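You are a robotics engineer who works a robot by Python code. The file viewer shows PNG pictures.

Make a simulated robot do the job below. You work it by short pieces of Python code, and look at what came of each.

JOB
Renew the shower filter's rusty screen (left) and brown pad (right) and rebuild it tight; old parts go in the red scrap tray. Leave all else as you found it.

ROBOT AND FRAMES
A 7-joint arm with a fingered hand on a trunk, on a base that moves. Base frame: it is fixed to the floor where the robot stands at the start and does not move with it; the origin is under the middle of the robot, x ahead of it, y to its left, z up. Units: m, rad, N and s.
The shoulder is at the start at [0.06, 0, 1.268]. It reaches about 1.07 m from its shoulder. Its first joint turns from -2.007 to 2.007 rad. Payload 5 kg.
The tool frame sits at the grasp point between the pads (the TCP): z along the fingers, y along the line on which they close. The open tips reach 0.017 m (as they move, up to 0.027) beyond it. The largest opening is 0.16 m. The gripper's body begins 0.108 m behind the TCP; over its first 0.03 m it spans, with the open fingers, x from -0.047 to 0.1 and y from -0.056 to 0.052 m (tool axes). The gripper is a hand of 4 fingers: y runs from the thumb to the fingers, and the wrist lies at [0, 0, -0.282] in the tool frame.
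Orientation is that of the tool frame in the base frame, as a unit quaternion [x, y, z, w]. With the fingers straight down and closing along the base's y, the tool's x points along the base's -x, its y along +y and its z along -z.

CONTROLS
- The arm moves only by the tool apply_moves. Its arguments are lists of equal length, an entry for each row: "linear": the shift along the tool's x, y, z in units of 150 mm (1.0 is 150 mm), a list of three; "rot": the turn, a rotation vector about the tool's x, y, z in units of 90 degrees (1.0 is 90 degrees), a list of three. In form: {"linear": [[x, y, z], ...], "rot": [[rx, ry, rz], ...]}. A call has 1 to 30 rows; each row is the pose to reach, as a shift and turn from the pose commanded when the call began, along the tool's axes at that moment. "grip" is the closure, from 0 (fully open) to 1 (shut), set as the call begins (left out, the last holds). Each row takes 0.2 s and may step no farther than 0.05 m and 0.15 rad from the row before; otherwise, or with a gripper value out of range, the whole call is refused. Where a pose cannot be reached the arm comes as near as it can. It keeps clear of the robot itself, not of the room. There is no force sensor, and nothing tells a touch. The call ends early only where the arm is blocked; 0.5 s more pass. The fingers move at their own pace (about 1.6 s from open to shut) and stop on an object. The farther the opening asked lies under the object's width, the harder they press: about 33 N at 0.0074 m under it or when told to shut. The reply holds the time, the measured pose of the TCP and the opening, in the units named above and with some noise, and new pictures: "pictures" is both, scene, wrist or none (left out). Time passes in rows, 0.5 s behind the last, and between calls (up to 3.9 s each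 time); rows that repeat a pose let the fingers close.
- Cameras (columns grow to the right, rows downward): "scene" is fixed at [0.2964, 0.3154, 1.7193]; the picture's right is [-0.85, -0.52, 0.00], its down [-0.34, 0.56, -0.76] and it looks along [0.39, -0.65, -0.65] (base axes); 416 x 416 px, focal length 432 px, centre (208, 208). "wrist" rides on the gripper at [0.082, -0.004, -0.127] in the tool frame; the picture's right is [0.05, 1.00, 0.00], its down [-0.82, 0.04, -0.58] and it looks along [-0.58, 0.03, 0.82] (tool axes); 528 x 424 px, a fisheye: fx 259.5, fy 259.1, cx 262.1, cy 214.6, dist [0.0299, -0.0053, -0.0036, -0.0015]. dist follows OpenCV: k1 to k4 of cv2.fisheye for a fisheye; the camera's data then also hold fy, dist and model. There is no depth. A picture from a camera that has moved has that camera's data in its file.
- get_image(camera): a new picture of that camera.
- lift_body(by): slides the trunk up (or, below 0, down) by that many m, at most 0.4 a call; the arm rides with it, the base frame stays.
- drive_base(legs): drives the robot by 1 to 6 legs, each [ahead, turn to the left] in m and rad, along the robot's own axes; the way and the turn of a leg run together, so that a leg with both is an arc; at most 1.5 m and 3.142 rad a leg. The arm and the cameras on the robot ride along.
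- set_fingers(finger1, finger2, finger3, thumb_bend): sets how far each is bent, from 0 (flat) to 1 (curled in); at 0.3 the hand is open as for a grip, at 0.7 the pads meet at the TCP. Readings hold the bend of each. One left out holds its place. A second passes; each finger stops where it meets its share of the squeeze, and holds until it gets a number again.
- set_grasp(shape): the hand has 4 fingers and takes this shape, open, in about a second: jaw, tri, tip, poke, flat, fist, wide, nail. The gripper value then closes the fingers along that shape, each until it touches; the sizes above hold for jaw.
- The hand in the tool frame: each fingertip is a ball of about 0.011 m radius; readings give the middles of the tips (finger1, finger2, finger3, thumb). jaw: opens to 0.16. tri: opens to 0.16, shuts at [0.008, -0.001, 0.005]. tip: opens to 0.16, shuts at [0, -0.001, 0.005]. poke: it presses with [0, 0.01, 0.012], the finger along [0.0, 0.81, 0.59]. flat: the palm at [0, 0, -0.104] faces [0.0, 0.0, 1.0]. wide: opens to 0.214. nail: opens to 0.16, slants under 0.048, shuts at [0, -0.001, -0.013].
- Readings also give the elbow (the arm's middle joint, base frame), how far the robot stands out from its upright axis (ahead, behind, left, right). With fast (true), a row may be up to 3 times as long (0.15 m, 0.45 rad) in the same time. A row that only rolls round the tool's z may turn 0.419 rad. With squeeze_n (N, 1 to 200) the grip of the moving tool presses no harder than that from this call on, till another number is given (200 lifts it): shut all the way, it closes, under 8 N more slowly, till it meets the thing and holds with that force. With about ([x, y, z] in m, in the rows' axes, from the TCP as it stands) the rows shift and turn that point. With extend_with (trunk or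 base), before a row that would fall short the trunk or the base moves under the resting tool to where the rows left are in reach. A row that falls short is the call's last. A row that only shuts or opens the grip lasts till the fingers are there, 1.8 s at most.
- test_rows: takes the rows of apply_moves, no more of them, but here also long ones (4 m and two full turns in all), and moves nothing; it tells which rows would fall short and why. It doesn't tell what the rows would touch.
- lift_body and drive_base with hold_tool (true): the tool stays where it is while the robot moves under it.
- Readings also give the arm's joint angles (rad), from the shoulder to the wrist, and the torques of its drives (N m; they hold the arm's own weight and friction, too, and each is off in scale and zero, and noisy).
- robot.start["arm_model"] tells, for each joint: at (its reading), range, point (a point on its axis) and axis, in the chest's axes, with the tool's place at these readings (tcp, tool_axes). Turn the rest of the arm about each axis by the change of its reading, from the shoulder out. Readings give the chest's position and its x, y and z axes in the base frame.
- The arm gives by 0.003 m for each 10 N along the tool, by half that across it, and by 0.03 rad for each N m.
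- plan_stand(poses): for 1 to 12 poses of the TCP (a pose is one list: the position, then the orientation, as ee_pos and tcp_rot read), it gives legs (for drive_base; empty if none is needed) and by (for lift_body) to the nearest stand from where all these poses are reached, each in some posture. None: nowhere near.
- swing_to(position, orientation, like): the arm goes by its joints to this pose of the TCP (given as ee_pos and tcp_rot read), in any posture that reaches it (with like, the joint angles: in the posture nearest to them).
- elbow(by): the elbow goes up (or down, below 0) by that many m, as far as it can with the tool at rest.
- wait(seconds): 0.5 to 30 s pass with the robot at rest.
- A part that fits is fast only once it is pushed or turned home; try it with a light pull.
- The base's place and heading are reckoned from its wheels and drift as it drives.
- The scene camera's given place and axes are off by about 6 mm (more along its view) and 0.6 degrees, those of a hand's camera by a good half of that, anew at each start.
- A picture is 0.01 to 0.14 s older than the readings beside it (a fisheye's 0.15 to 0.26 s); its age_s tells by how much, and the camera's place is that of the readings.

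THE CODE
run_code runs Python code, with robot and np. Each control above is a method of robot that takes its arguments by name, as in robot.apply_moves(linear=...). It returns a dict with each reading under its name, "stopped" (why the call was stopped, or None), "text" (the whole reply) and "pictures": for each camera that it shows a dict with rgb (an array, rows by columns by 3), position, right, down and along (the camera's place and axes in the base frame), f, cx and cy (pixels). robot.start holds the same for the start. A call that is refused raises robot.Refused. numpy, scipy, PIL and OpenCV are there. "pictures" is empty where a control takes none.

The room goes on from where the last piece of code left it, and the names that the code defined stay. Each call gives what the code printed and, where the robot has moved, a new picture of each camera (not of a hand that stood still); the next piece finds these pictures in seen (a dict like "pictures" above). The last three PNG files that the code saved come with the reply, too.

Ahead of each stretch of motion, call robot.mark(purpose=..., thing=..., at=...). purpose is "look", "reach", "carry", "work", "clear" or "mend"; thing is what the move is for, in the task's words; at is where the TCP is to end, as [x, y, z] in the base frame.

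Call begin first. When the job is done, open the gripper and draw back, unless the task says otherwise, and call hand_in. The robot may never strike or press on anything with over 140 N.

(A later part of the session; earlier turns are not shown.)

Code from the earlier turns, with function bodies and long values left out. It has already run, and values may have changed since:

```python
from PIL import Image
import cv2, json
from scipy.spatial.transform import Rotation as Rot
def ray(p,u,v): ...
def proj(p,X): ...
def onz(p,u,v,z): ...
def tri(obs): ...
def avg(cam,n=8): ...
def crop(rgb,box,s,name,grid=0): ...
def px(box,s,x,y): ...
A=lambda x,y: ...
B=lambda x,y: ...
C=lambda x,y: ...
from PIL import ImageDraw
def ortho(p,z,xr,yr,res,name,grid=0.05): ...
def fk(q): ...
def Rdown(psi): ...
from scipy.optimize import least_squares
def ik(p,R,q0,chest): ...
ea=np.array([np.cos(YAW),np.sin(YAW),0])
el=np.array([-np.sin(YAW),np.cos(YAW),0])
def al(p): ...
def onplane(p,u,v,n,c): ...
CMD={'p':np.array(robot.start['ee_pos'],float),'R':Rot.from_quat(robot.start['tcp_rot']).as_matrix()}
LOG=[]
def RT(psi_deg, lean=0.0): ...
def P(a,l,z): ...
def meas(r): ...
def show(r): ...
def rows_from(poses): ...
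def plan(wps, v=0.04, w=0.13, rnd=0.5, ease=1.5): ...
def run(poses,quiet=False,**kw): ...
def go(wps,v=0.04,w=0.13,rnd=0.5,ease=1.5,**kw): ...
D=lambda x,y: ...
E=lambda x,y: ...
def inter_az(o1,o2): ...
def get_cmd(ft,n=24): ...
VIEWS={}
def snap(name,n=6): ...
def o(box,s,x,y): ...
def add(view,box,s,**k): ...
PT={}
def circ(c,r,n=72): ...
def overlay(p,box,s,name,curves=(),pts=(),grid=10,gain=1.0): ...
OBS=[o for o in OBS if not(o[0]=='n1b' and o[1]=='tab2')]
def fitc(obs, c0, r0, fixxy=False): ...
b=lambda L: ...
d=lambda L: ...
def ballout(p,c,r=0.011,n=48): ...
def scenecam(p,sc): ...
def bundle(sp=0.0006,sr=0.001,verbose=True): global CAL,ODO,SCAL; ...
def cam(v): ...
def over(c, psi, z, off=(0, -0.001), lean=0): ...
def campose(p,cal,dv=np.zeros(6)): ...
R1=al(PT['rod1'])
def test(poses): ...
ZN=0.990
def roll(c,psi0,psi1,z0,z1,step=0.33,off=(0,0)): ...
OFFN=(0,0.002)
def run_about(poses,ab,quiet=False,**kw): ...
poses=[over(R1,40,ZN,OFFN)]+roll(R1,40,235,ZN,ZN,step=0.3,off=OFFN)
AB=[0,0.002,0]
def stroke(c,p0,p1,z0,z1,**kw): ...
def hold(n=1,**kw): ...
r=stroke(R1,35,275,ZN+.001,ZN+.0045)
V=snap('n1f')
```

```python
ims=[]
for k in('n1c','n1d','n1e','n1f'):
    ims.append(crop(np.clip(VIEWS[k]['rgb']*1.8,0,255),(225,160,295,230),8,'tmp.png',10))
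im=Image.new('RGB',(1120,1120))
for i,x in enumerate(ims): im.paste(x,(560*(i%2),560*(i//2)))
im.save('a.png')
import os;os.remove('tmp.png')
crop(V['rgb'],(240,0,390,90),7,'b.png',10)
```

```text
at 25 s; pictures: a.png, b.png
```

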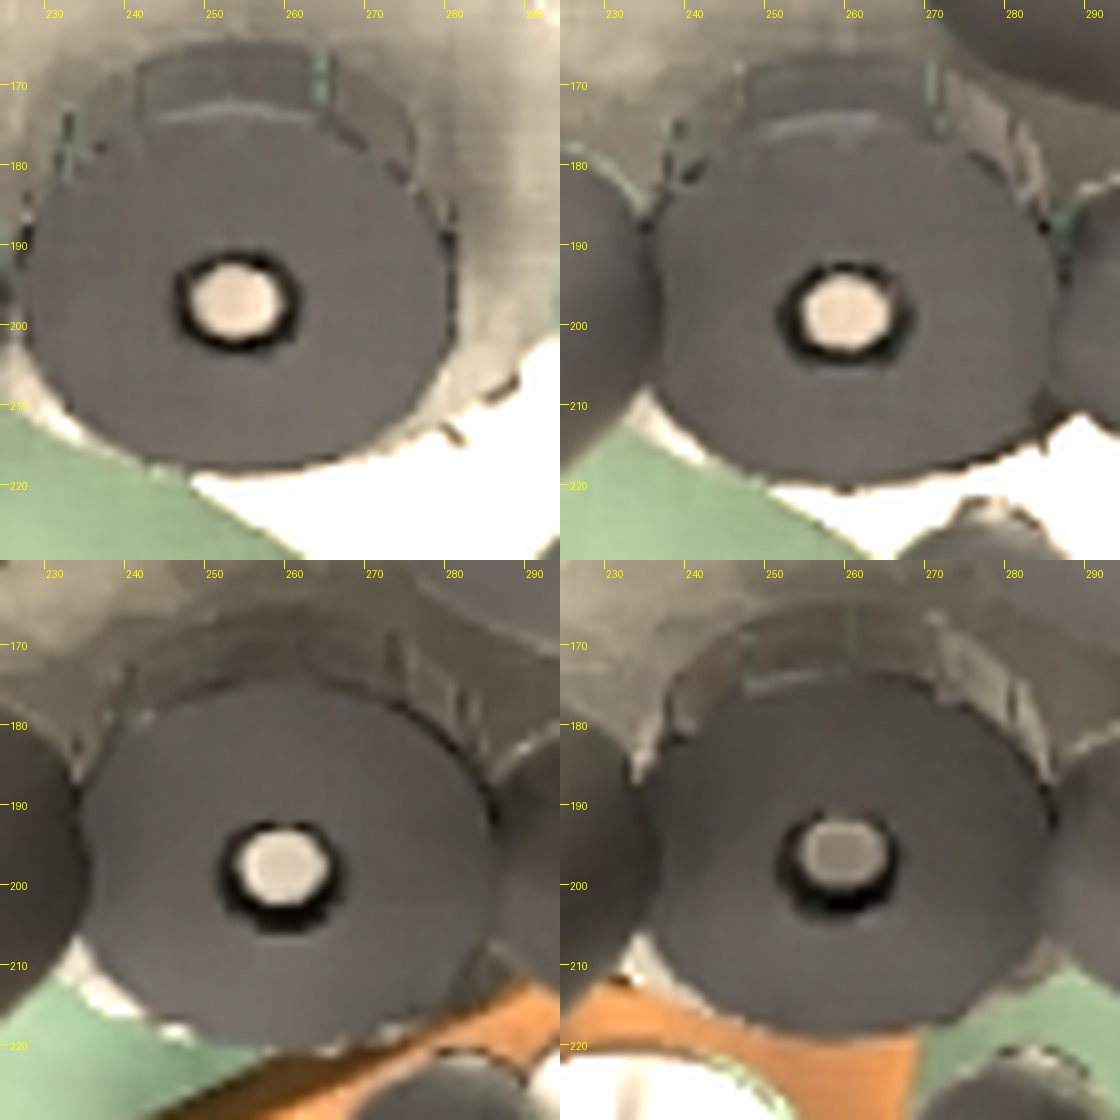

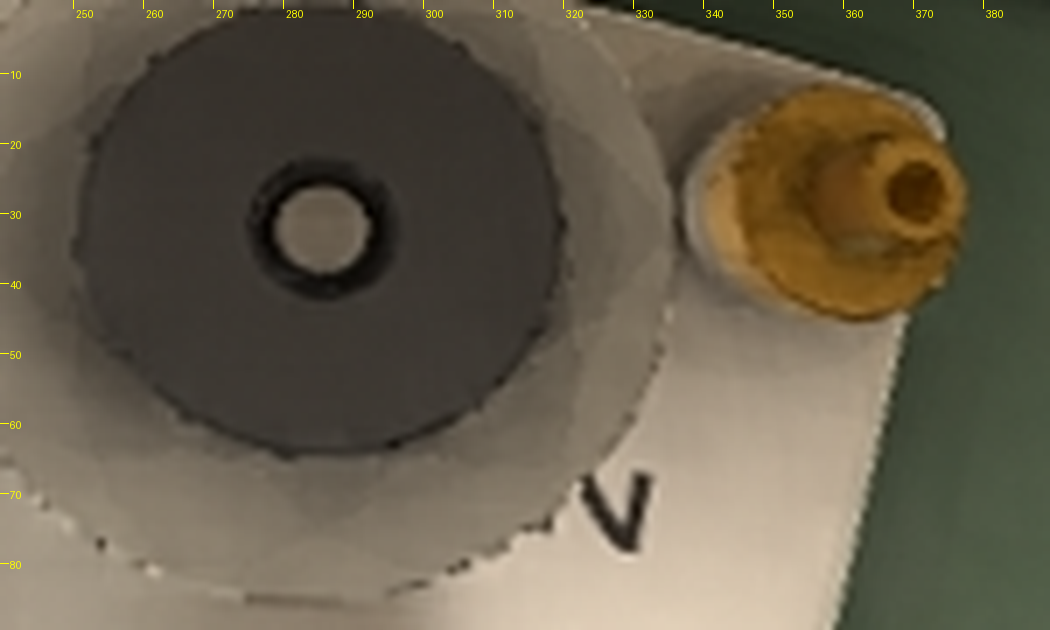

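```python
add('n1f',(240,0),7,rod2=(323,228),nip2=(915,192));add('n1f',(225,160),8,rod1=(842-560,853-560))
robot.mark(purpose='work',thing='left nut: light pull',at=P(R1[0],R1[1],ZN+.0085).tolist())
r=go([over(R1,275,ZN+.0085,OFFN)],v=0.004)
V=snap('n1g');crop(V['rgb']*1.5,(200,140,320,250),8,'a.png',10)
```

```text
t 25.4 stopped None alz [ 0.6609 -0.0251  0.996 ] err mm [ 0.3714  0.4413 -2.5   ] rot err [-0.0001 -0.0028  0.0016] w 0.022
  q [0.922, 0.654, 0.771, 2.063, -0.925, 0.824, -2.974] tau [0.65, -21.26, 5.7, -7.73, -0.07, 0.45, 0.1]
  bend [0.67, 0.62, 0.66, 0.65] tips [[0.03, 0.0186, 0.0051], [0.0003, 0.0253, 0.007], [-0.0293, 0.0183, 0.0046], [-0.0006, -0.0239, 0.0042]]
n1g cam in cmd frame [ 0.0812 -0.0037 -0.1255] rot [ 0.0015 -0.0031  0.0012]
at 25 s; pictures: scene, wrist, a.png
```

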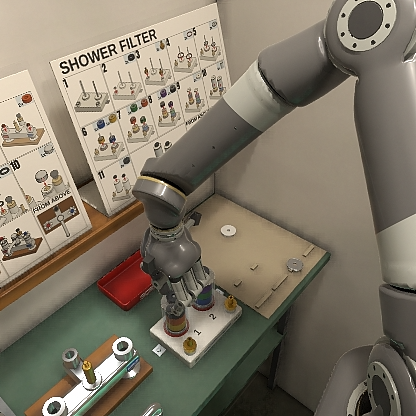

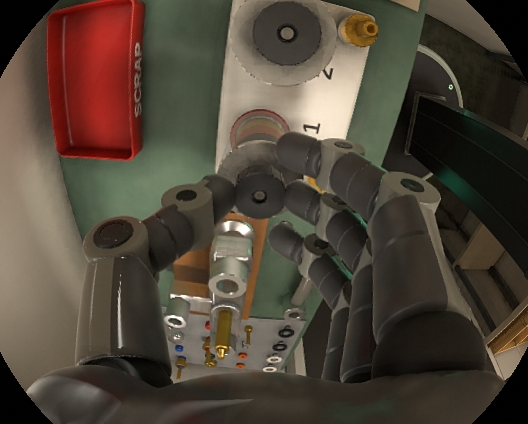

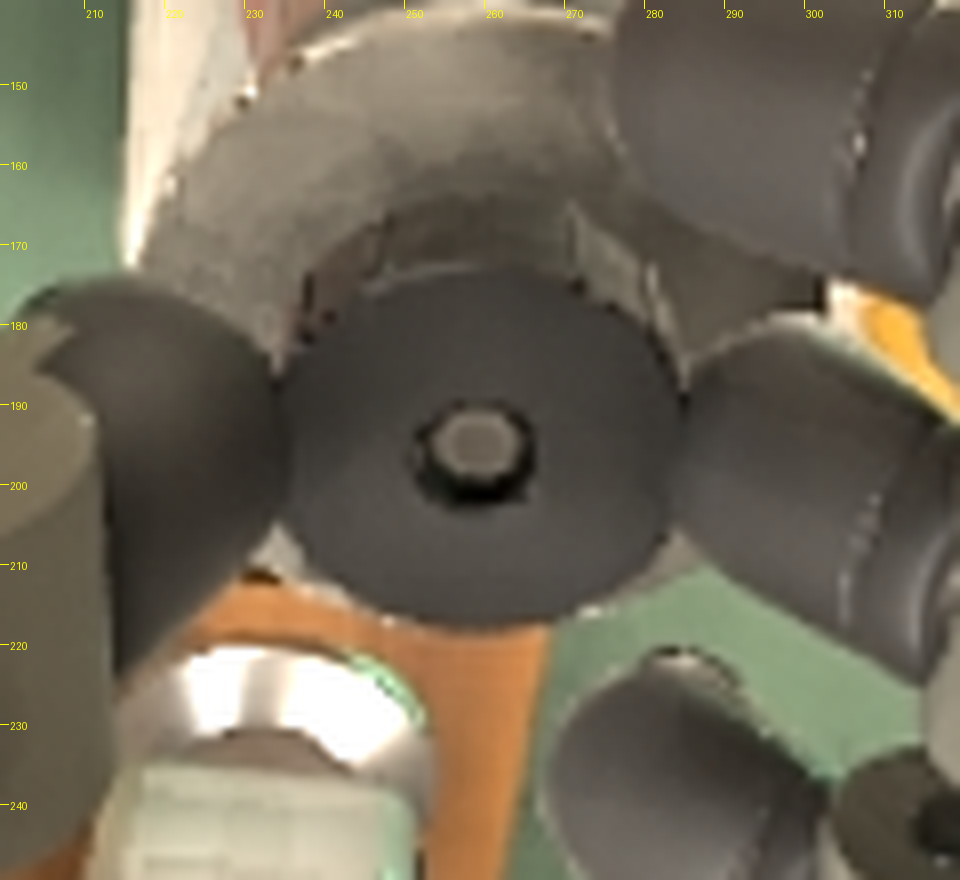

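```python
robot.mark(purpose='work',thing='left nut: unscrew',at=P(R1[0],R1[1],ZN+.003).tolist())
r=hold(1,grip=0.68,quiet=True)
r=stroke(R1,275,40,ZN+.0085,ZN+.0005,quiet=True)
r=hold(1,grip=0.87);Va=snap('n1h')
r=stroke(R1,40,265,ZN+.0005,ZN+.004)
V=snap('n1i')
def pair(vs,box,s,name,gain=1.6):
    ims=[crop(np.clip(v['rgb']*gain,0,255),box,s,'/tmp/tmp.png',10) for v in vs]
    im=Image.new('RGB',(ims[0].width*len(ims),ims[0].height))
    for i,x in enumerate(ims): im.paste(x,(x.width*i,0))
    im.save(name)
pair([Va,V],(220,135,300,230),8,'a.png')
```

```text
t 31.2 stopped None alz [ 0.6549 -0.0226  0.9904] err mm [-2.3096  1.5936 -0.1   ] rot err [-0.0033 -0.003   0.0027] w 0.0252
  q [0.138, 0.515, -0.15, 2.08, -0.031, 0.642, 0.482] tau [1.24, -22.33, -4.33, -9.06, -0.47, -1.23, 0.08]
  bend [0.71, 0.62, 0.71, 0.64] tips [[0.0302, 0.0106, 0.0014], [-0.0004, 0.0283, 0.0058], [-0.0299, 0.0093, 0.001], [0.0002, -0.0206, 0.002]]
n1h cam in cmd frame [ 0.0811 -0.0077 -0.1262] rot [-0.0023 -0.0007  0.0032]
t 34.1 stopped None alz [ 0.662  -0.0256  0.9932] err mm [ 1.4674  0.2526 -0.8   ] rot err [-0.0056  0.0007 -0.0041] w 0.0214
  q [0.895, 0.651, 0.738, 2.059, -0.901, 0.81, -2.817] tau [0.37, -20.27, 4.55, -7.25, 0.01, 0.26, 0.08]
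  bend [0.67, 0.62, 0.67, 0.65] tips [[0.0297, 0.0175, 0.0049], [-0.0004, 0.0259, 0.007], [-0.0302, 0.0178, 0.0049], [-0.0004, -0.0243, 0.0037]]
n1i cam in cmd frame [ 0.0808 -0.0049 -0.1276] rot [-0.0023 -0.0008 -0.0041]
at 34 s; pictures: scene, wrist, tmp.png, a.png
```

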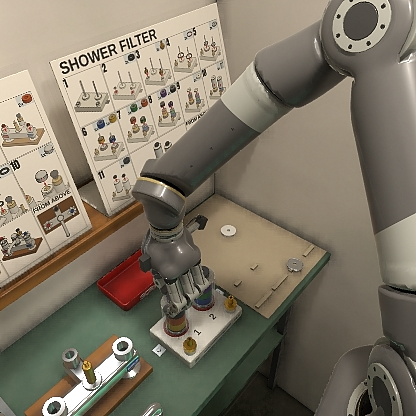

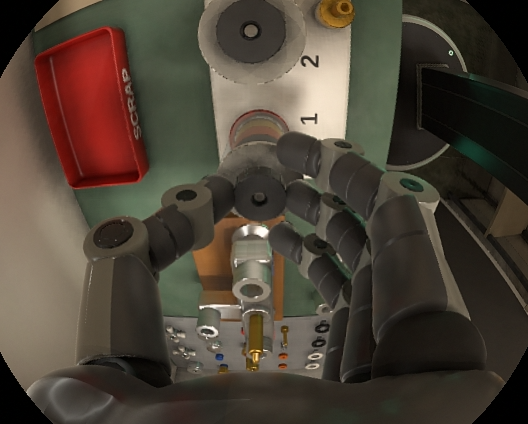

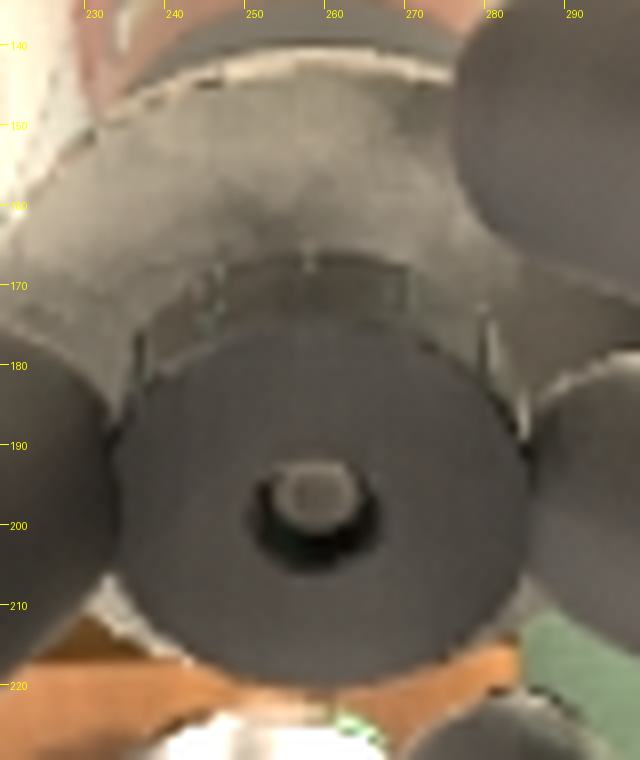

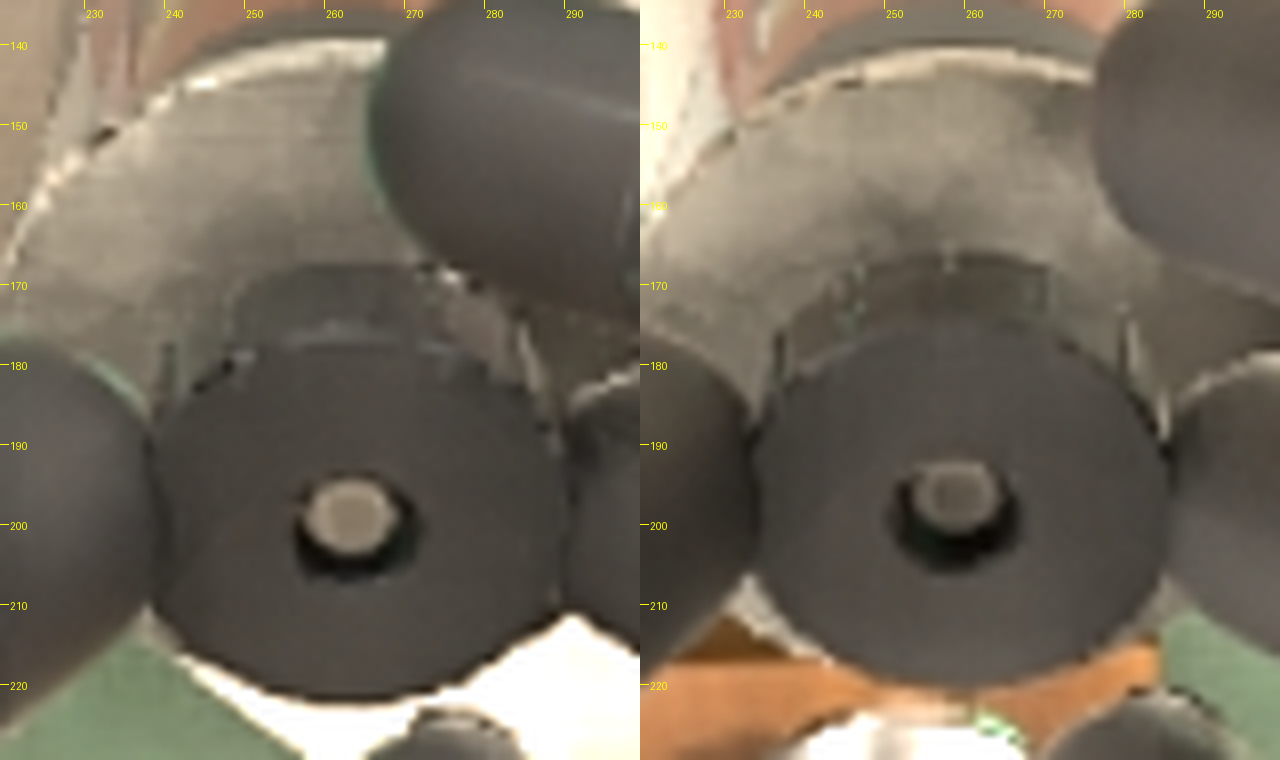

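```python
def pair(vs,box,s,name,gain=1.6):
    ims=[crop(np.clip(v['rgb']*gain,0,255),box,s,name,10) for v in vs]
    im=Image.new('RGB',(ims[0].width*len(ims),ims[0].height))
    for i,x in enumerate(ims): im.paste(x,(x.width*i,0))
    im.save(name)
robot.mark(purpose='work',thing='left nut: light pull',at=P(R1[0],R1[1],ZN+.008).tolist())
r=go([over(R1,275,ZN+.008,OFFN)],v=0.004)
V=snap('n1j');pair([VIEWS['n1i'],V],(220,135,300,230),8,'a.png')
```

```text
t 35.2 stopped None alz [ 0.6606 -0.0256  0.9956] err mm [ 0.0533 -0.1145 -2.4   ] rot err [-0.0057  0.0002  0.0001] w 0.0227
  q [0.92, 0.656, 0.771, 2.059, -0.927, 0.831, -2.976] tau [0.03, -20.21, 5.68, -8.43, -0.11, -0.07, 0.07]
  bend [0.66, 0.62, 0.66, 0.64] tips [[0.03, 0.0186, 0.0051], [-0.0004, 0.0259, 0.007], [-0.0296, 0.0193, 0.0061], [-0.0004, -0.0243, 0.0037]]
n1j cam in cmd frame [ 0.0815 -0.0046 -0.1263] rot [-0.0024 -0.0007  0.0021]
at 35 s; pictures: scene, wrist, a.png
```

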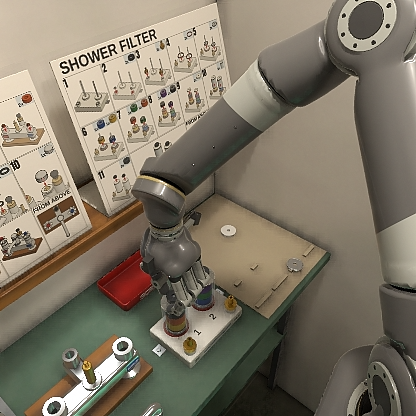

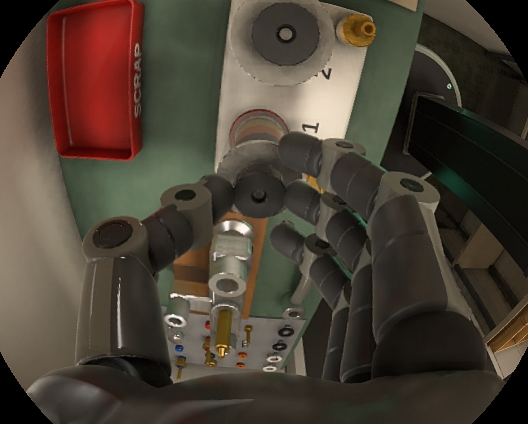

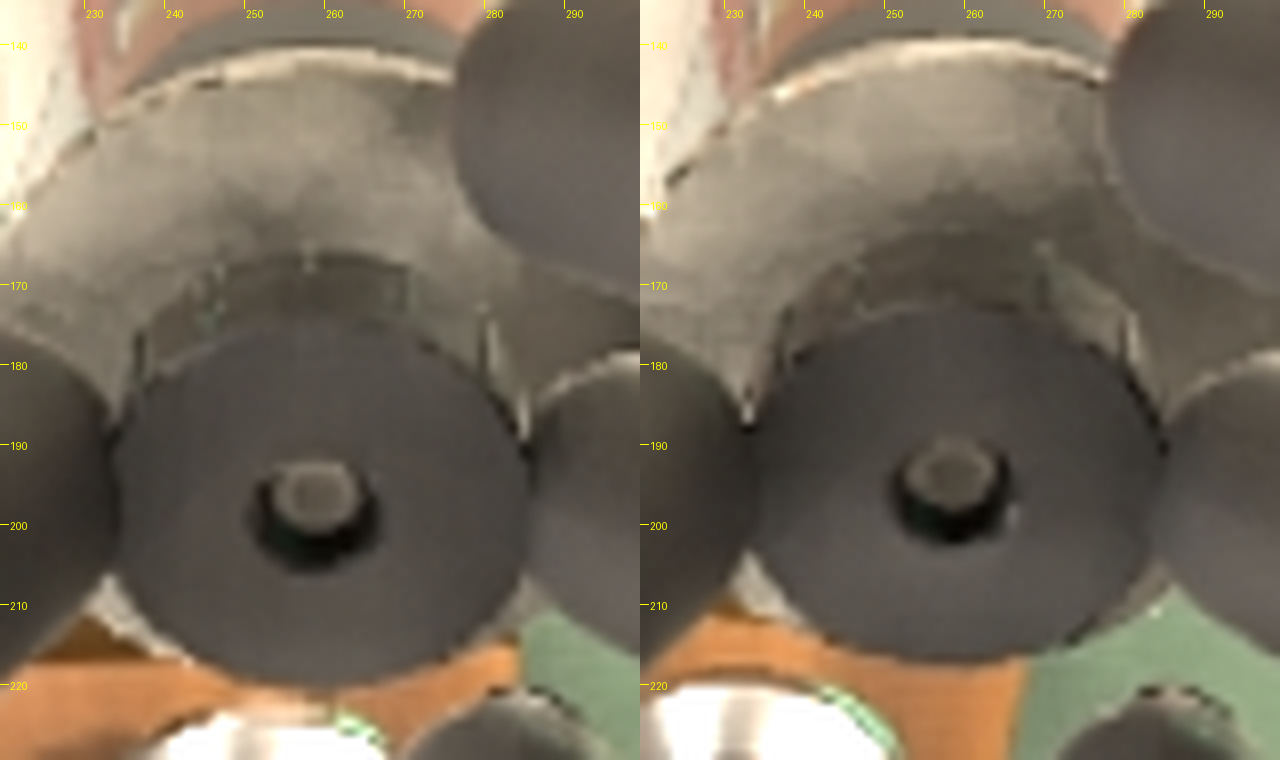

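```python
turned=715
def unscrew_stroke(c,zg,rise=0.0055,name='u'):
    hold(1,grip=0.70,quiet=True)
    stroke(c,275,35,CMD['p'][2],zg,quiet=True)
    hold(1,grip=0.87,quiet=True);Va=snap(name+'a',4)
    stroke(c,35,275,zg,zg+rise)
    Vb=snap(name+'b',4);return Va,Vb
robot.mark(purpose='work',thing='left nut: unscrew',at=P(R1[0],R1[1],ZN+.007).tolist())
Va,Vb=unscrew_stroke(R1,ZN+.0012,name='u4');turned+=240
pair([Va,Vb],(220,135,300,230),8,'a.png')
```

```text
u4a cam in cmd frame [ 0.0803 -0.0069 -0.1276] rot [ 0.0014 -0.0001 -0.0022]
t 44.0 stopped None alz [ 0.6611 -0.0252  0.9954] err mm [ 0.5998  0.2745 -1.3   ] rot err [-0.0014  0.0015 -0.0041] w 0.0217
  q [0.932, 0.663, 0.784, 2.065, -0.944, 0.829, -2.967] tau [0.22, -20.33, 5.8, -6.83, 0.21, 0.06, -0.01]
  bend [0.66, 0.62, 0.66, 0.65] tips [[0.0299, 0.0183, 0.0064], [-0.0001, 0.0264, 0.0071], [-0.0301, 0.0182, 0.0065], [0.0007, -0.0258, 0.0053]]
u4b cam in cmd frame [ 0.0819 -0.0044 -0.1271] rot [ 0.0006 -0.0011 -0.0046]
at 44 s; pictures: scene, wrist, a.png
```

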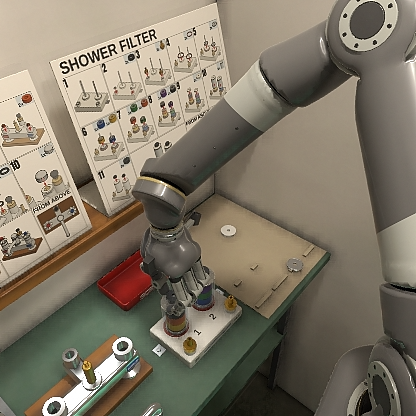

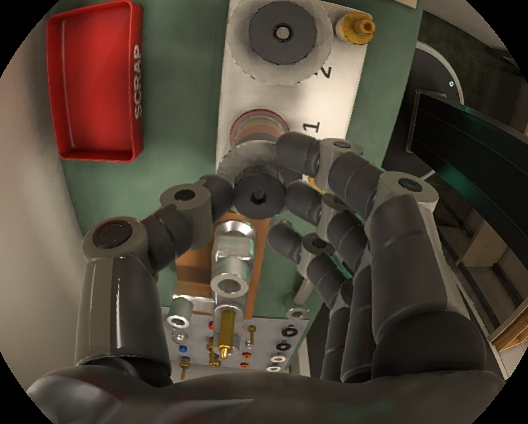

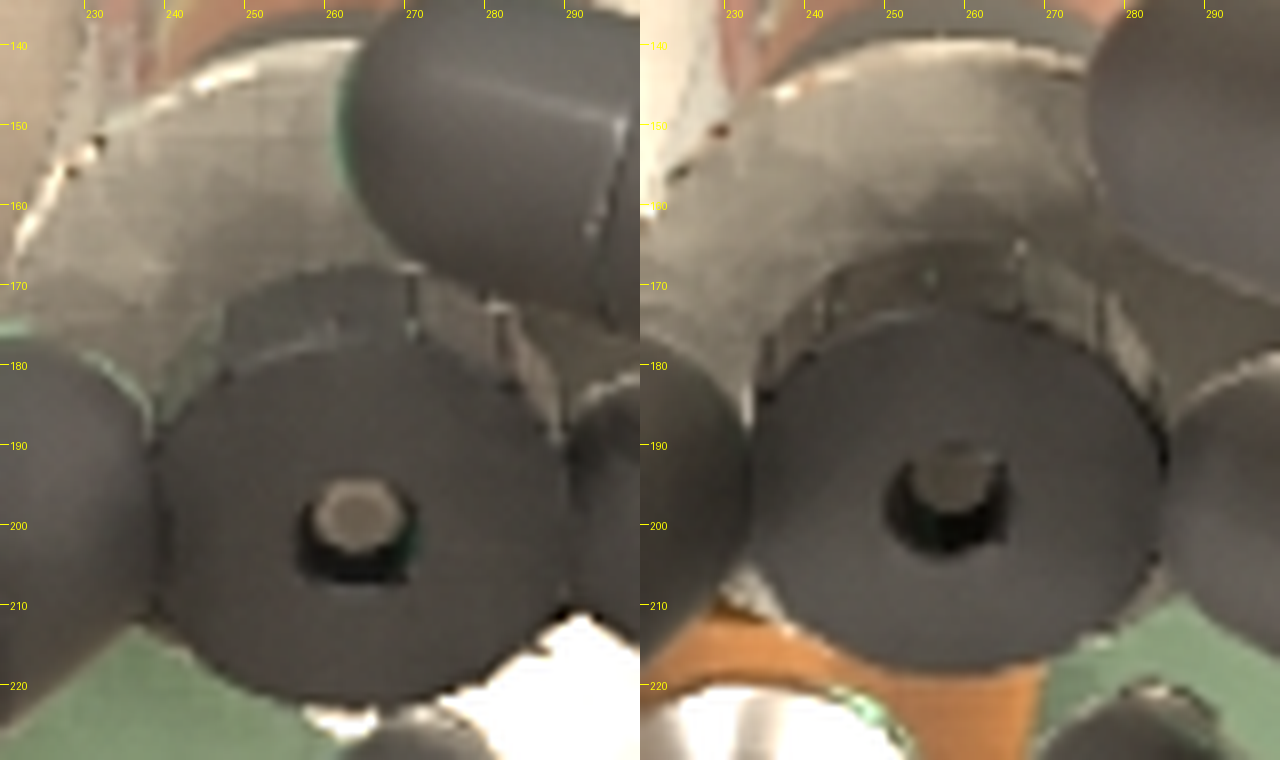

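```python
robot.mark(purpose='work',thing='left nut: unscrew',at=P(R1[0],R1[1],ZN+.008).tolist())
Va,Vb=unscrew_stroke(R1,ZN+.002,name='u5');turned+=240
pair([Va,Vb],(220,135,300,230),8,'a.png')
```

```text
u5a cam in cmd frame [ 0.0813 -0.008  -0.1281] rot [ 0.0006 -0.0013 -0.0003]
t 52.6 stopped None alz [ 0.6602 -0.0262  0.9952] err mm [-0.3635 -0.6857 -2.3   ] rot err [-0.0027  0.0029  0.0016] w 0.0233
  q [0.92, 0.66, 0.771, 2.061, -0.932, 0.827, -2.969] tau [0.99, -21.35, 4.82, -7.44, 0.0, -0.07, 0.1]
  bend [0.66, 0.62, 0.66, 0.64] tips [[0.03, 0.019, 0.0049], [0.0001, 0.026, 0.0084], [-0.0304, 0.018, 0.0052], [0.0001, -0.0247, 0.0036]]
u5b cam in cmd frame [ 0.0809 -0.0029 -0.1268] rot [-0.0012 -0.      0.0017]
at 53 s; pictures: scene, wrist, a.png
```

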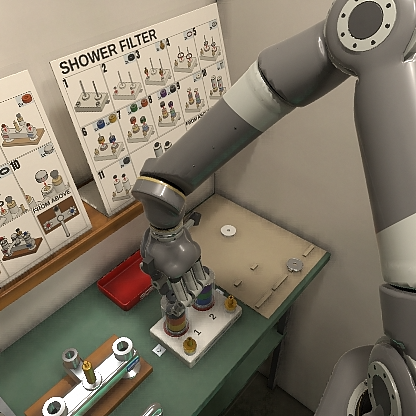

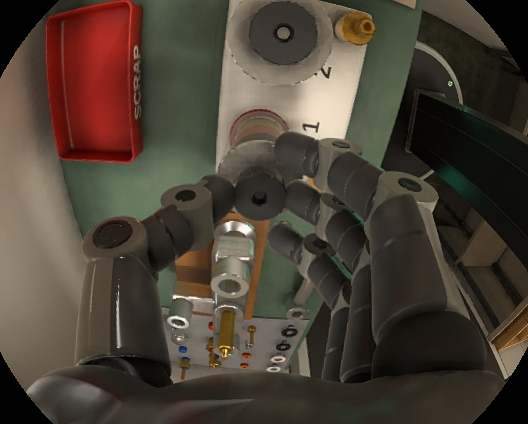

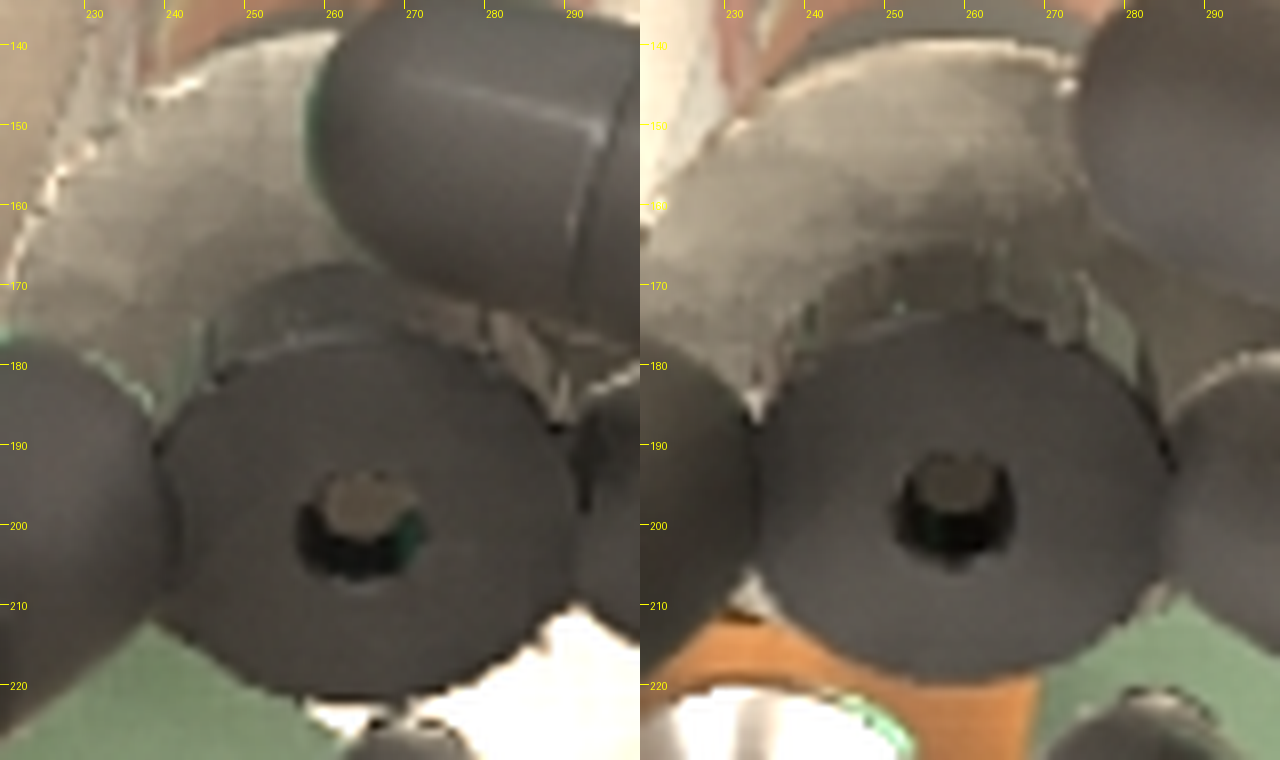

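```python
bundle(verbose=False);print(al(PT['rod1']),al(PT['rod2']))
for s in[(261,121.5),(190,166.5)]:
  for w in[(20,371),(506,373.5)]: print('top',inter_az((cam('S'),)+s,(cam('W2'),)+w))
for s in[(260.5,130),(190,178)]:
  for w in[(10,343.5),(500,358.5)]: print('bot',inter_az((cam('S'),)+s,(cam('W2'),)+w))
def faredge(v,u0=252,u1=264):
    g=v['rgb'][212:230,u0:u1].mean(2).mean(1);d=np.diff(g);i=int(np.argmax(d));w=np.clip(d[max(i-1,0):i+2],0,None)
    return 212.5+np.sum(w*np.arange(max(i-1,0),i+2)[:len(w)])/w.sum()
print([(k,round(faredge(VIEWS[k]),1)) for k in('n1f','n1g','n1i','n1j','u4b','u5b')])
robot.mark(purpose='work',thing='left nut: unscrew',at=P(R1[0],R1[1],ZN+.009).tolist())
Va,Vb=unscrew_stroke(R1,ZN+.003,name='u6');turned+=240;print(faredge(Vb))
pair([Va,Vb],(220,135,300,230),8,'a.png')
```

```text
cal [-3.3  3.6  0.5 -1.4 -0.   1.8] [0.6 0.4 2.8 1.2 1.8 3. ] rms px 0.39781927504986775 [('n1a', 'rod2', np.float64(1.0)), ('S', 'scr', np.float64(1.1)), ('W0', 'rod2', np.float64(1.1)), ('W0', 'tab2', np.float64(0.9))]
[ 0.6584 -0.0254  0.9888] [ 0.6582 -0.1165  0.9885]
top [0.7622 1.1676]
top [0.7619 1.168 ]
top [0.7722 1.1662]
top [0.7718 1.1666]
bot [0.7657 1.1384]
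bot [0.7617 1.1428]
bot [0.7703 1.1372]
bot [0.7662 1.1417]
[('n1f', np.float64(219.4)), ('n1g', np.float64(218.4)), ('n1i', np.float64(225.8)), ('n1j', np.float64(217.8)), ('u4b', np.float64(219.0)), ('u5b', np.float64(220.2))]
u6a cam in cmd frame [ 0.0826 -0.0074 -0.1275] rot [-0.0005 -0.0001 -0.0007]
t 61.1 stopped None alz [ 0.6616 -0.0256  0.997 ] err mm [ 1.0568 -0.0589 -1.5   ] rot err [-0.0015 -0.0014 -0.0012] w 0.0221
  q [0.932, 0.658, 0.782, 2.063, -0.935, 0.829, -2.974] tau [0.78, -21.59, 5.88, -7.82, 0.03, 0.13, 0.15]
  bend [0.66, 0.62, 0.66, 0.65] tips [[0.0302, 0.0189, 0.0043], [0.0002, 0.0266, 0.0076], [-0.0299, 0.0186, 0.0049], [-0.0001, -0.0249, 0.0052]]
u6b cam in cmd frame [ 0.0815 -0.0045 -0.1267] rot [ 0.0014 -0.0016 -0.0021]
220.09670781893004
at 61 s; pictures: scene, wrist, a.png
```

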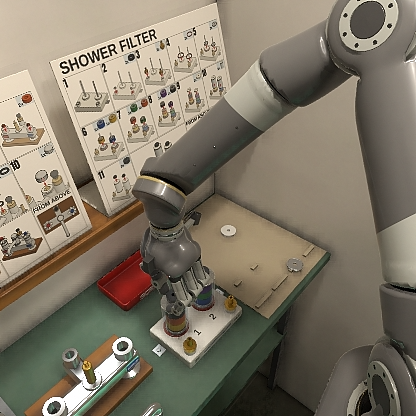

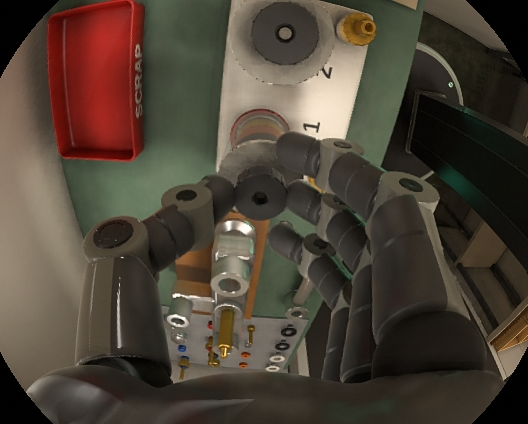

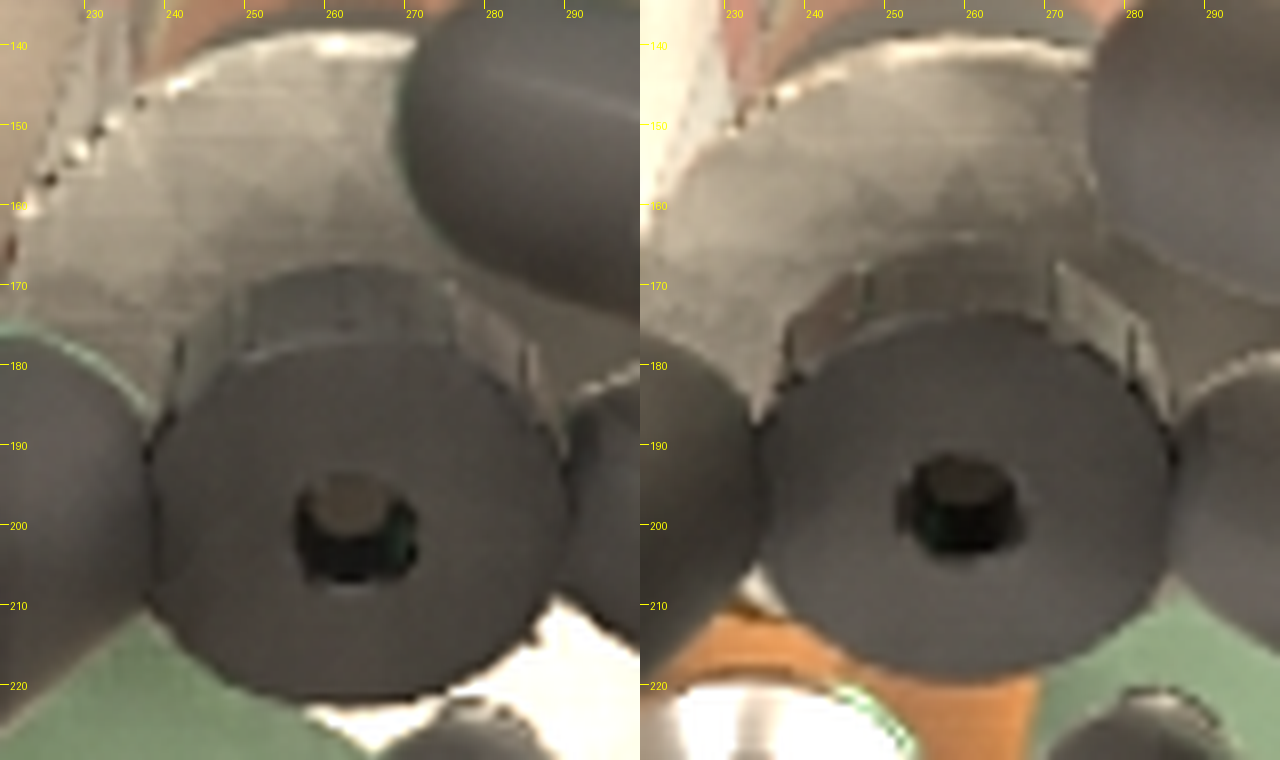

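```python
robot.mark(purpose='work',thing='left nut: unscrew',at=P(R1[0],R1[1],ZN+.012).tolist())
for i in(7,8,9):
    Va,Vb=unscrew_stroke(R1,ZN-0.001+turned/360*.00125,name='u%d'%i);turned+=240;fe=faredge(Vb);print(i,turned,faredge(Va),fe)
    if fe>221.2: break
pair([Va,Vb],(220,135,300,230),8,'a.png')
```

```text
u7a cam in cmd frame [ 0.0823 -0.0093 -0.126 ] rot [-0.0002 -0.0017 -0.0002]
t 69.8 stopped None alz [ 0.6605 -0.0264  0.9999] err mm [-0.0207 -0.9358  0.4174] rot err [-0.0029 -0.0027 -0.0012] w 0.0225
  q [0.937, 0.66, 0.791, 2.058, -0.935, 0.841, -2.981] tau [1.16, -18.86, 4.69, -7.1, 0.06, 0.26, 0.07]
  bend [0.67, 0.62, 0.67, 0.64] tips [[0.0297, 0.0163, 0.0049], [0.0, 0.026, 0.0061], [-0.0303, 0.0178, 0.0051], [-0.0001, -0.0237, 0.0041]]
u7b cam in cmd frame [ 0.0822 -0.004  -0.127 ] rot [-0.0015 -0.005  -0.0023]
7 1675 222.54632811505664 221.89972375690607
at 70 s; pictures: scene, wrist, a.png
```

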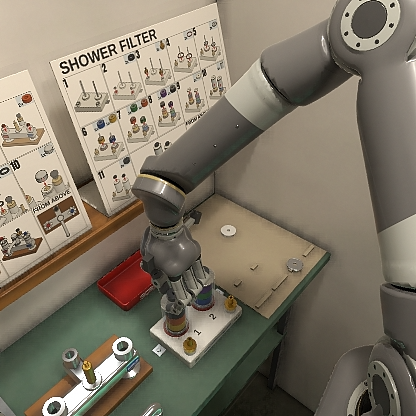

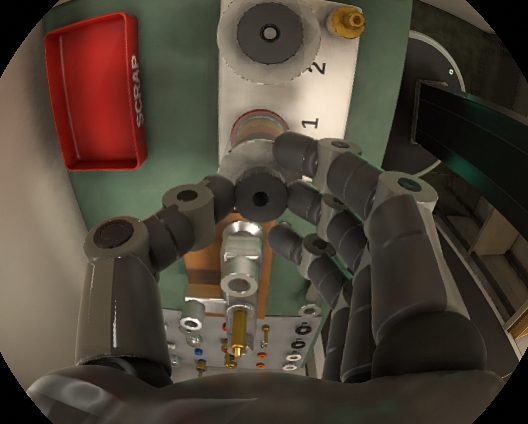

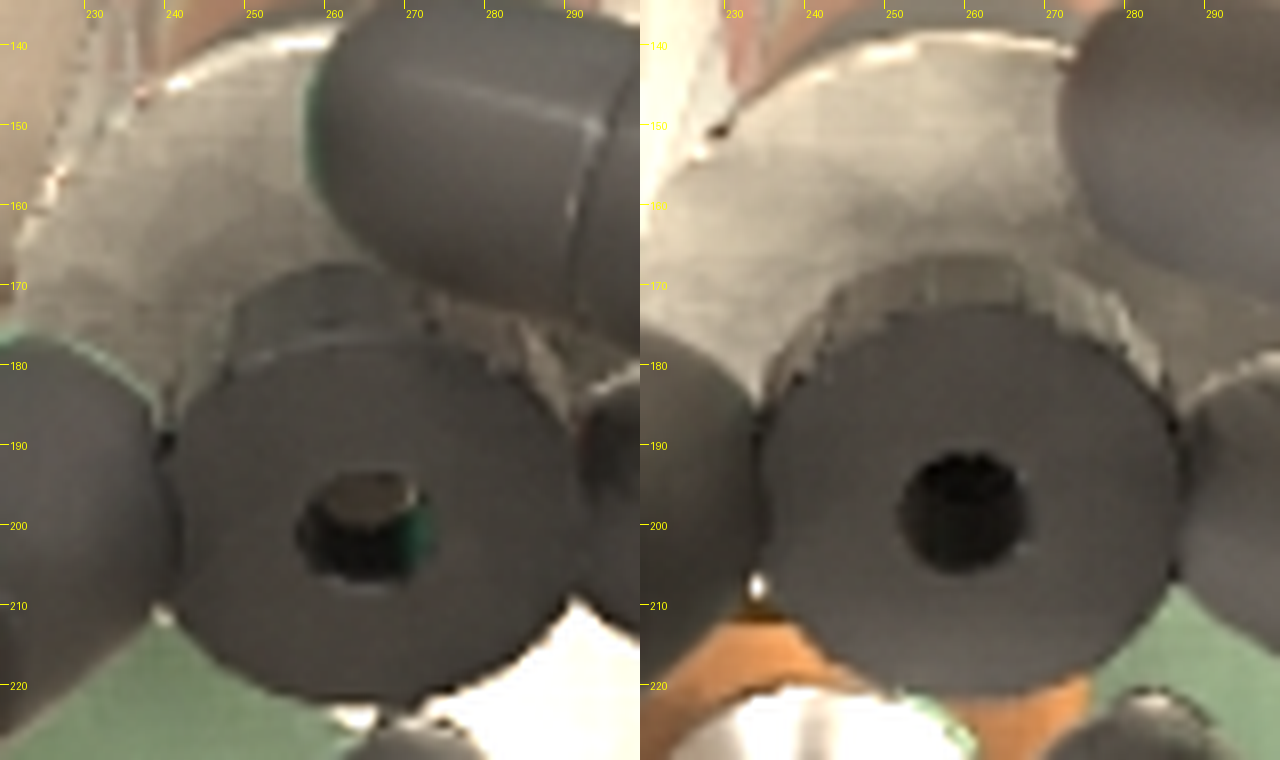

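```python
def orthob(p,z,ar,lr,res,name,grid=0.02,gain=1.0):
    As=np.arange(ar[1],ar[0],-res);Ls=np.arange(lr[1],lr[0],-res)
    Aa,Ll=np.meshgrid(As,Ls,indexing='ij')
    X=Aa[...,None]*ea+Ll[...,None]*el+np.array([0,0,z])
    uv=proj(p,X).astype(np.float32)
    im=cv2.remap((np.asarray(p['rgb'])*gain).astype(np.float32),uv[...,0],uv[...,1],cv2.INTER_CUBIC)
    im=Image.fromarray(np.clip(im,0,255).astype(np.uint8))
    if grid:
        d=ImageDraw.Draw(im)
        ga=np.arange(np.ceil(ar[0]/grid)*grid,ar[1],grid);gl=np.arange(np.ceil(lr[0]/grid)*grid,lr[1],grid)
        for a in ga:
            r_=(ar[1]-a)/res+.5;d.text((2,r_-5),'%.3f'%a,fill=(255,255,0))
            for l in gl:
                c=(lr[1]-l)/res+.5;d.line([c-2,r_,c+2,r_],fill=(0,255,255));d.line([c,r_-2,c,r_+2],fill=(0,255,255))
        for l in gl: d.text(((lr[1]-l)/res-15,2),'%.3f'%l,fill=(255,255,0))
    if name: im.save(name)
    return im
for k in PT: print(k,al(PT[k]))
orthob(cam('W2'),0.860,(0.49,0.81),(-0.50,-0.12),0.0004,'a.png')
Vn=snap('u7c');pair([VIEWS['u7b'],Vn],(220,135,300,230),8,'b.png')
orthob(cam('u7c'),0.885,(0.62,0.95),(-0.2,0.06),0.0004,'c.png')
```

```text
nip1 [0.5944 0.0005 0.9222]
nip2 [ 0.5928 -0.1414  0.9219]
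rod1 [ 0.6584 -0.0254  0.9888]
rod2 [ 0.6582 -0.1165  0.9885]
tab1 [0.6594 0.0341 0.8537]
matFL [ 0.5184 -0.1921  0.8525]
matFR [ 0.5155 -0.4785  0.8525]
pad [ 0.7723 -0.3653  0.8622]
rA [ 0.6355 -0.3012  0.8604]
rB [ 0.6358 -0.2301  0.8604]
scr [ 0.555  -0.3727  0.8632]
tab2 [ 0.6574 -0.176   0.8537]
u7c cam in cmd frame [ 0.0822 -0.004  -0.127 ] rot [-0.0015 -0.005  -0.0023]
at 70 s; pictures: a.png, b.png, c.png
```

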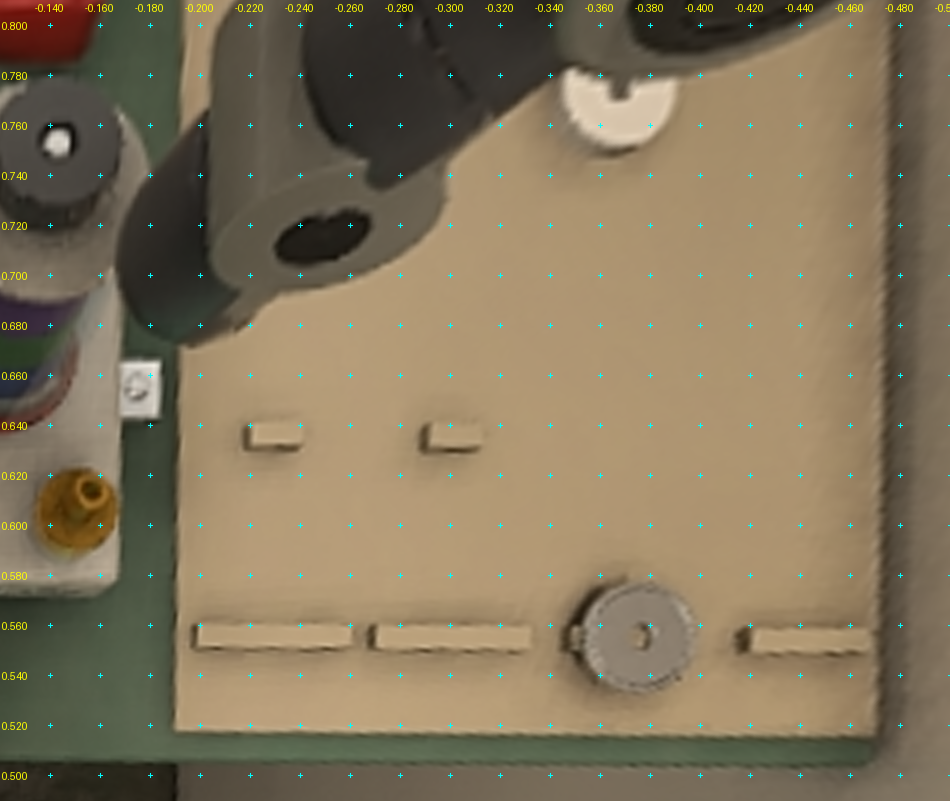

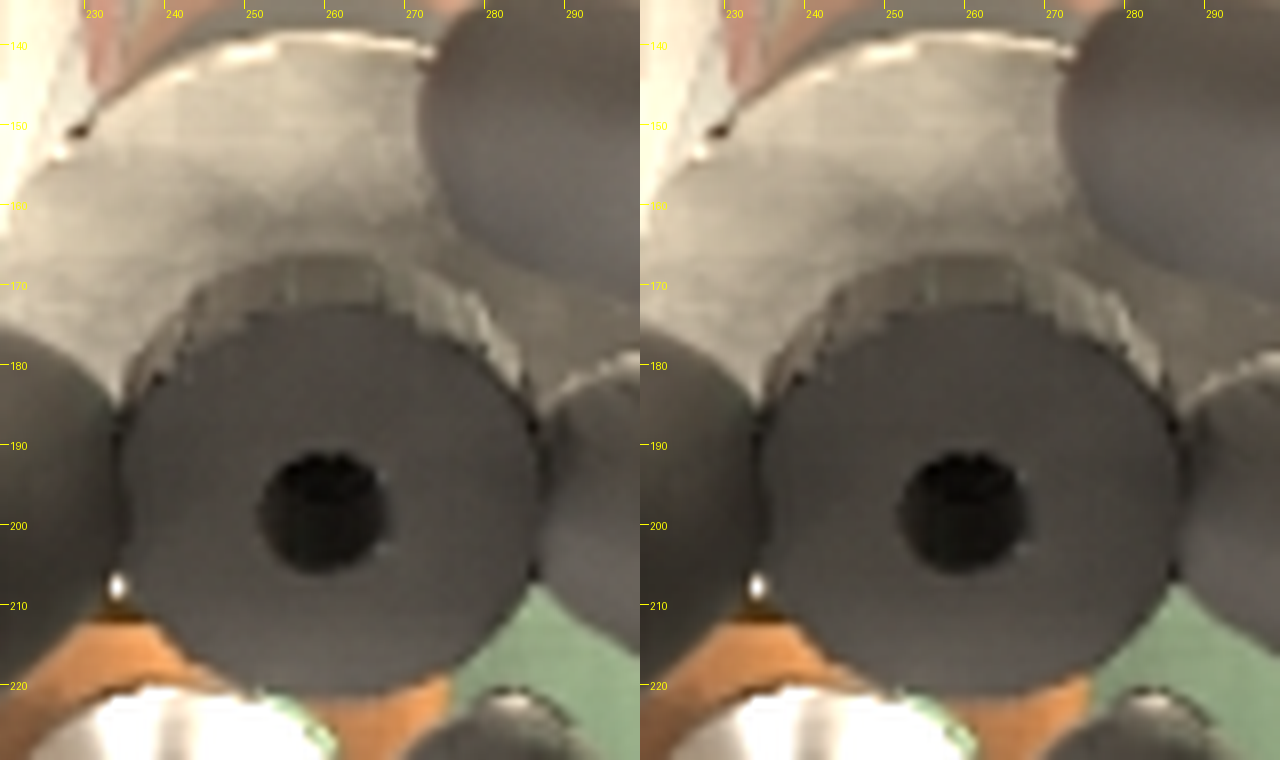

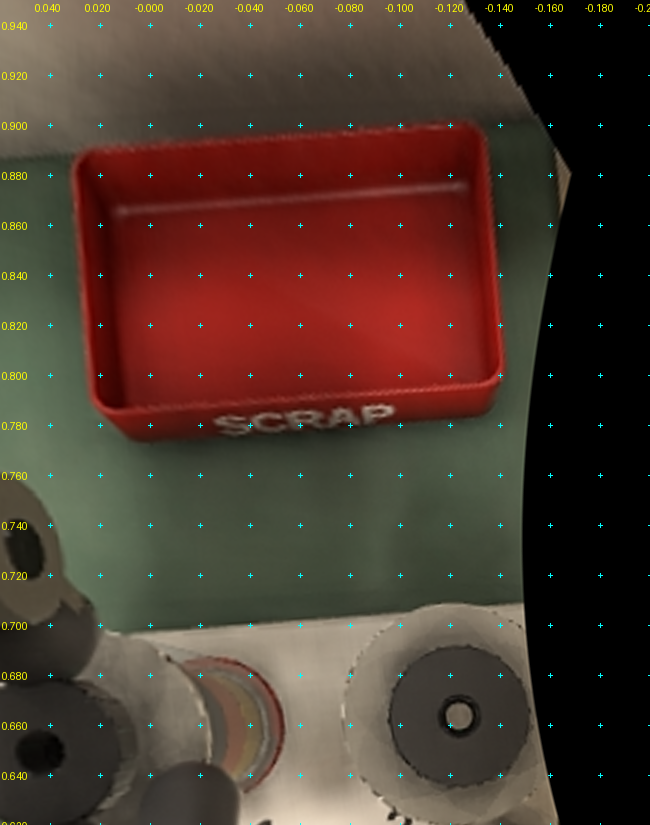

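```python
CH=np.array(LOG[-1]['chest position']);print(al(np.array(LOG[-1]['elbow'])),CH)
def ik3(p,R,j3,q0=None):
    def f(q):
        Pp,Rr,_=fk(q);return np.r_[(Pp+CH-p)*10,Rot.from_matrix(Rr@R.T).as_rotvec()*3,0.5*(q[2]-j3)]
    s=least_squares(f,np.array([.6,.8,j3,1.6,-.3,.8,-1.8]) if q0 is None else q0);pts=fk(s.x)[2]
    return s.x,al(pts[3]+CH),al(pts[5]+CH)
for j3 in(-.4,0,.4,.8,1.1):
    print(j3,*ik3(P(.685,-.39,.872),RT(180),j3))
OBS=[o for o in OBS if o[0] not in('n1e','n1f')];bundle(verbose=False);R1=al(PT['rod1']);R2=al(PT['rod2']);print(R1,R2)
```

```text
[ 0.3971 -0.1337  1.5567] [0.1387 0.0001 1.2677]
-0.4 [ 0.6119  1.1025 -0.4     1.3659  0.2797  0.9058 -2.8412] [ 0.5141 -0.1425  1.4099] [ 0.685  -0.39    1.1537]
0 [ 0.866   1.0569  0.      1.3658 -0.2189  0.8367 -2.5006] [ 0.4663 -0.2017  1.4235] [ 0.685  -0.39    1.1537]
0.4 [ 1.1201  1.1027  0.4     1.3657 -0.7573  0.906  -2.2   ] [ 0.4149 -0.2577  1.4099] [ 0.685  -0.39    1.1537]
0.8 [ 1.3475  1.247   0.8     1.3655 -1.2919  1.1129 -2.0228] [ 0.3613 -0.3077  1.3648] [ 0.685  -0.39    1.1537]
1.1 [ 1.479   1.4264  1.1     1.3655 -1.6961  1.3561 -2.0025] [ 0.3246 -0.3343  1.3057] [ 0.685  -0.39    1.1537]
cal [-3.7  3.5  0.5 -0.8  0.3  1. ] [0.8 0.6 2.8 1.2 2.1 3.1] rms px 0.3421961950192064 [('S', 'scr', np.float64(1.0)), ('W0', 'rod2', np.float64(1.2)), ('W0', 'tab2', np.float64(0.9))]
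[ 0.6585 -0.0257  0.9889] [ 0.6574 -0.1167  0.9887]
at 70 s; pictures: none, as the robot has not moved
```

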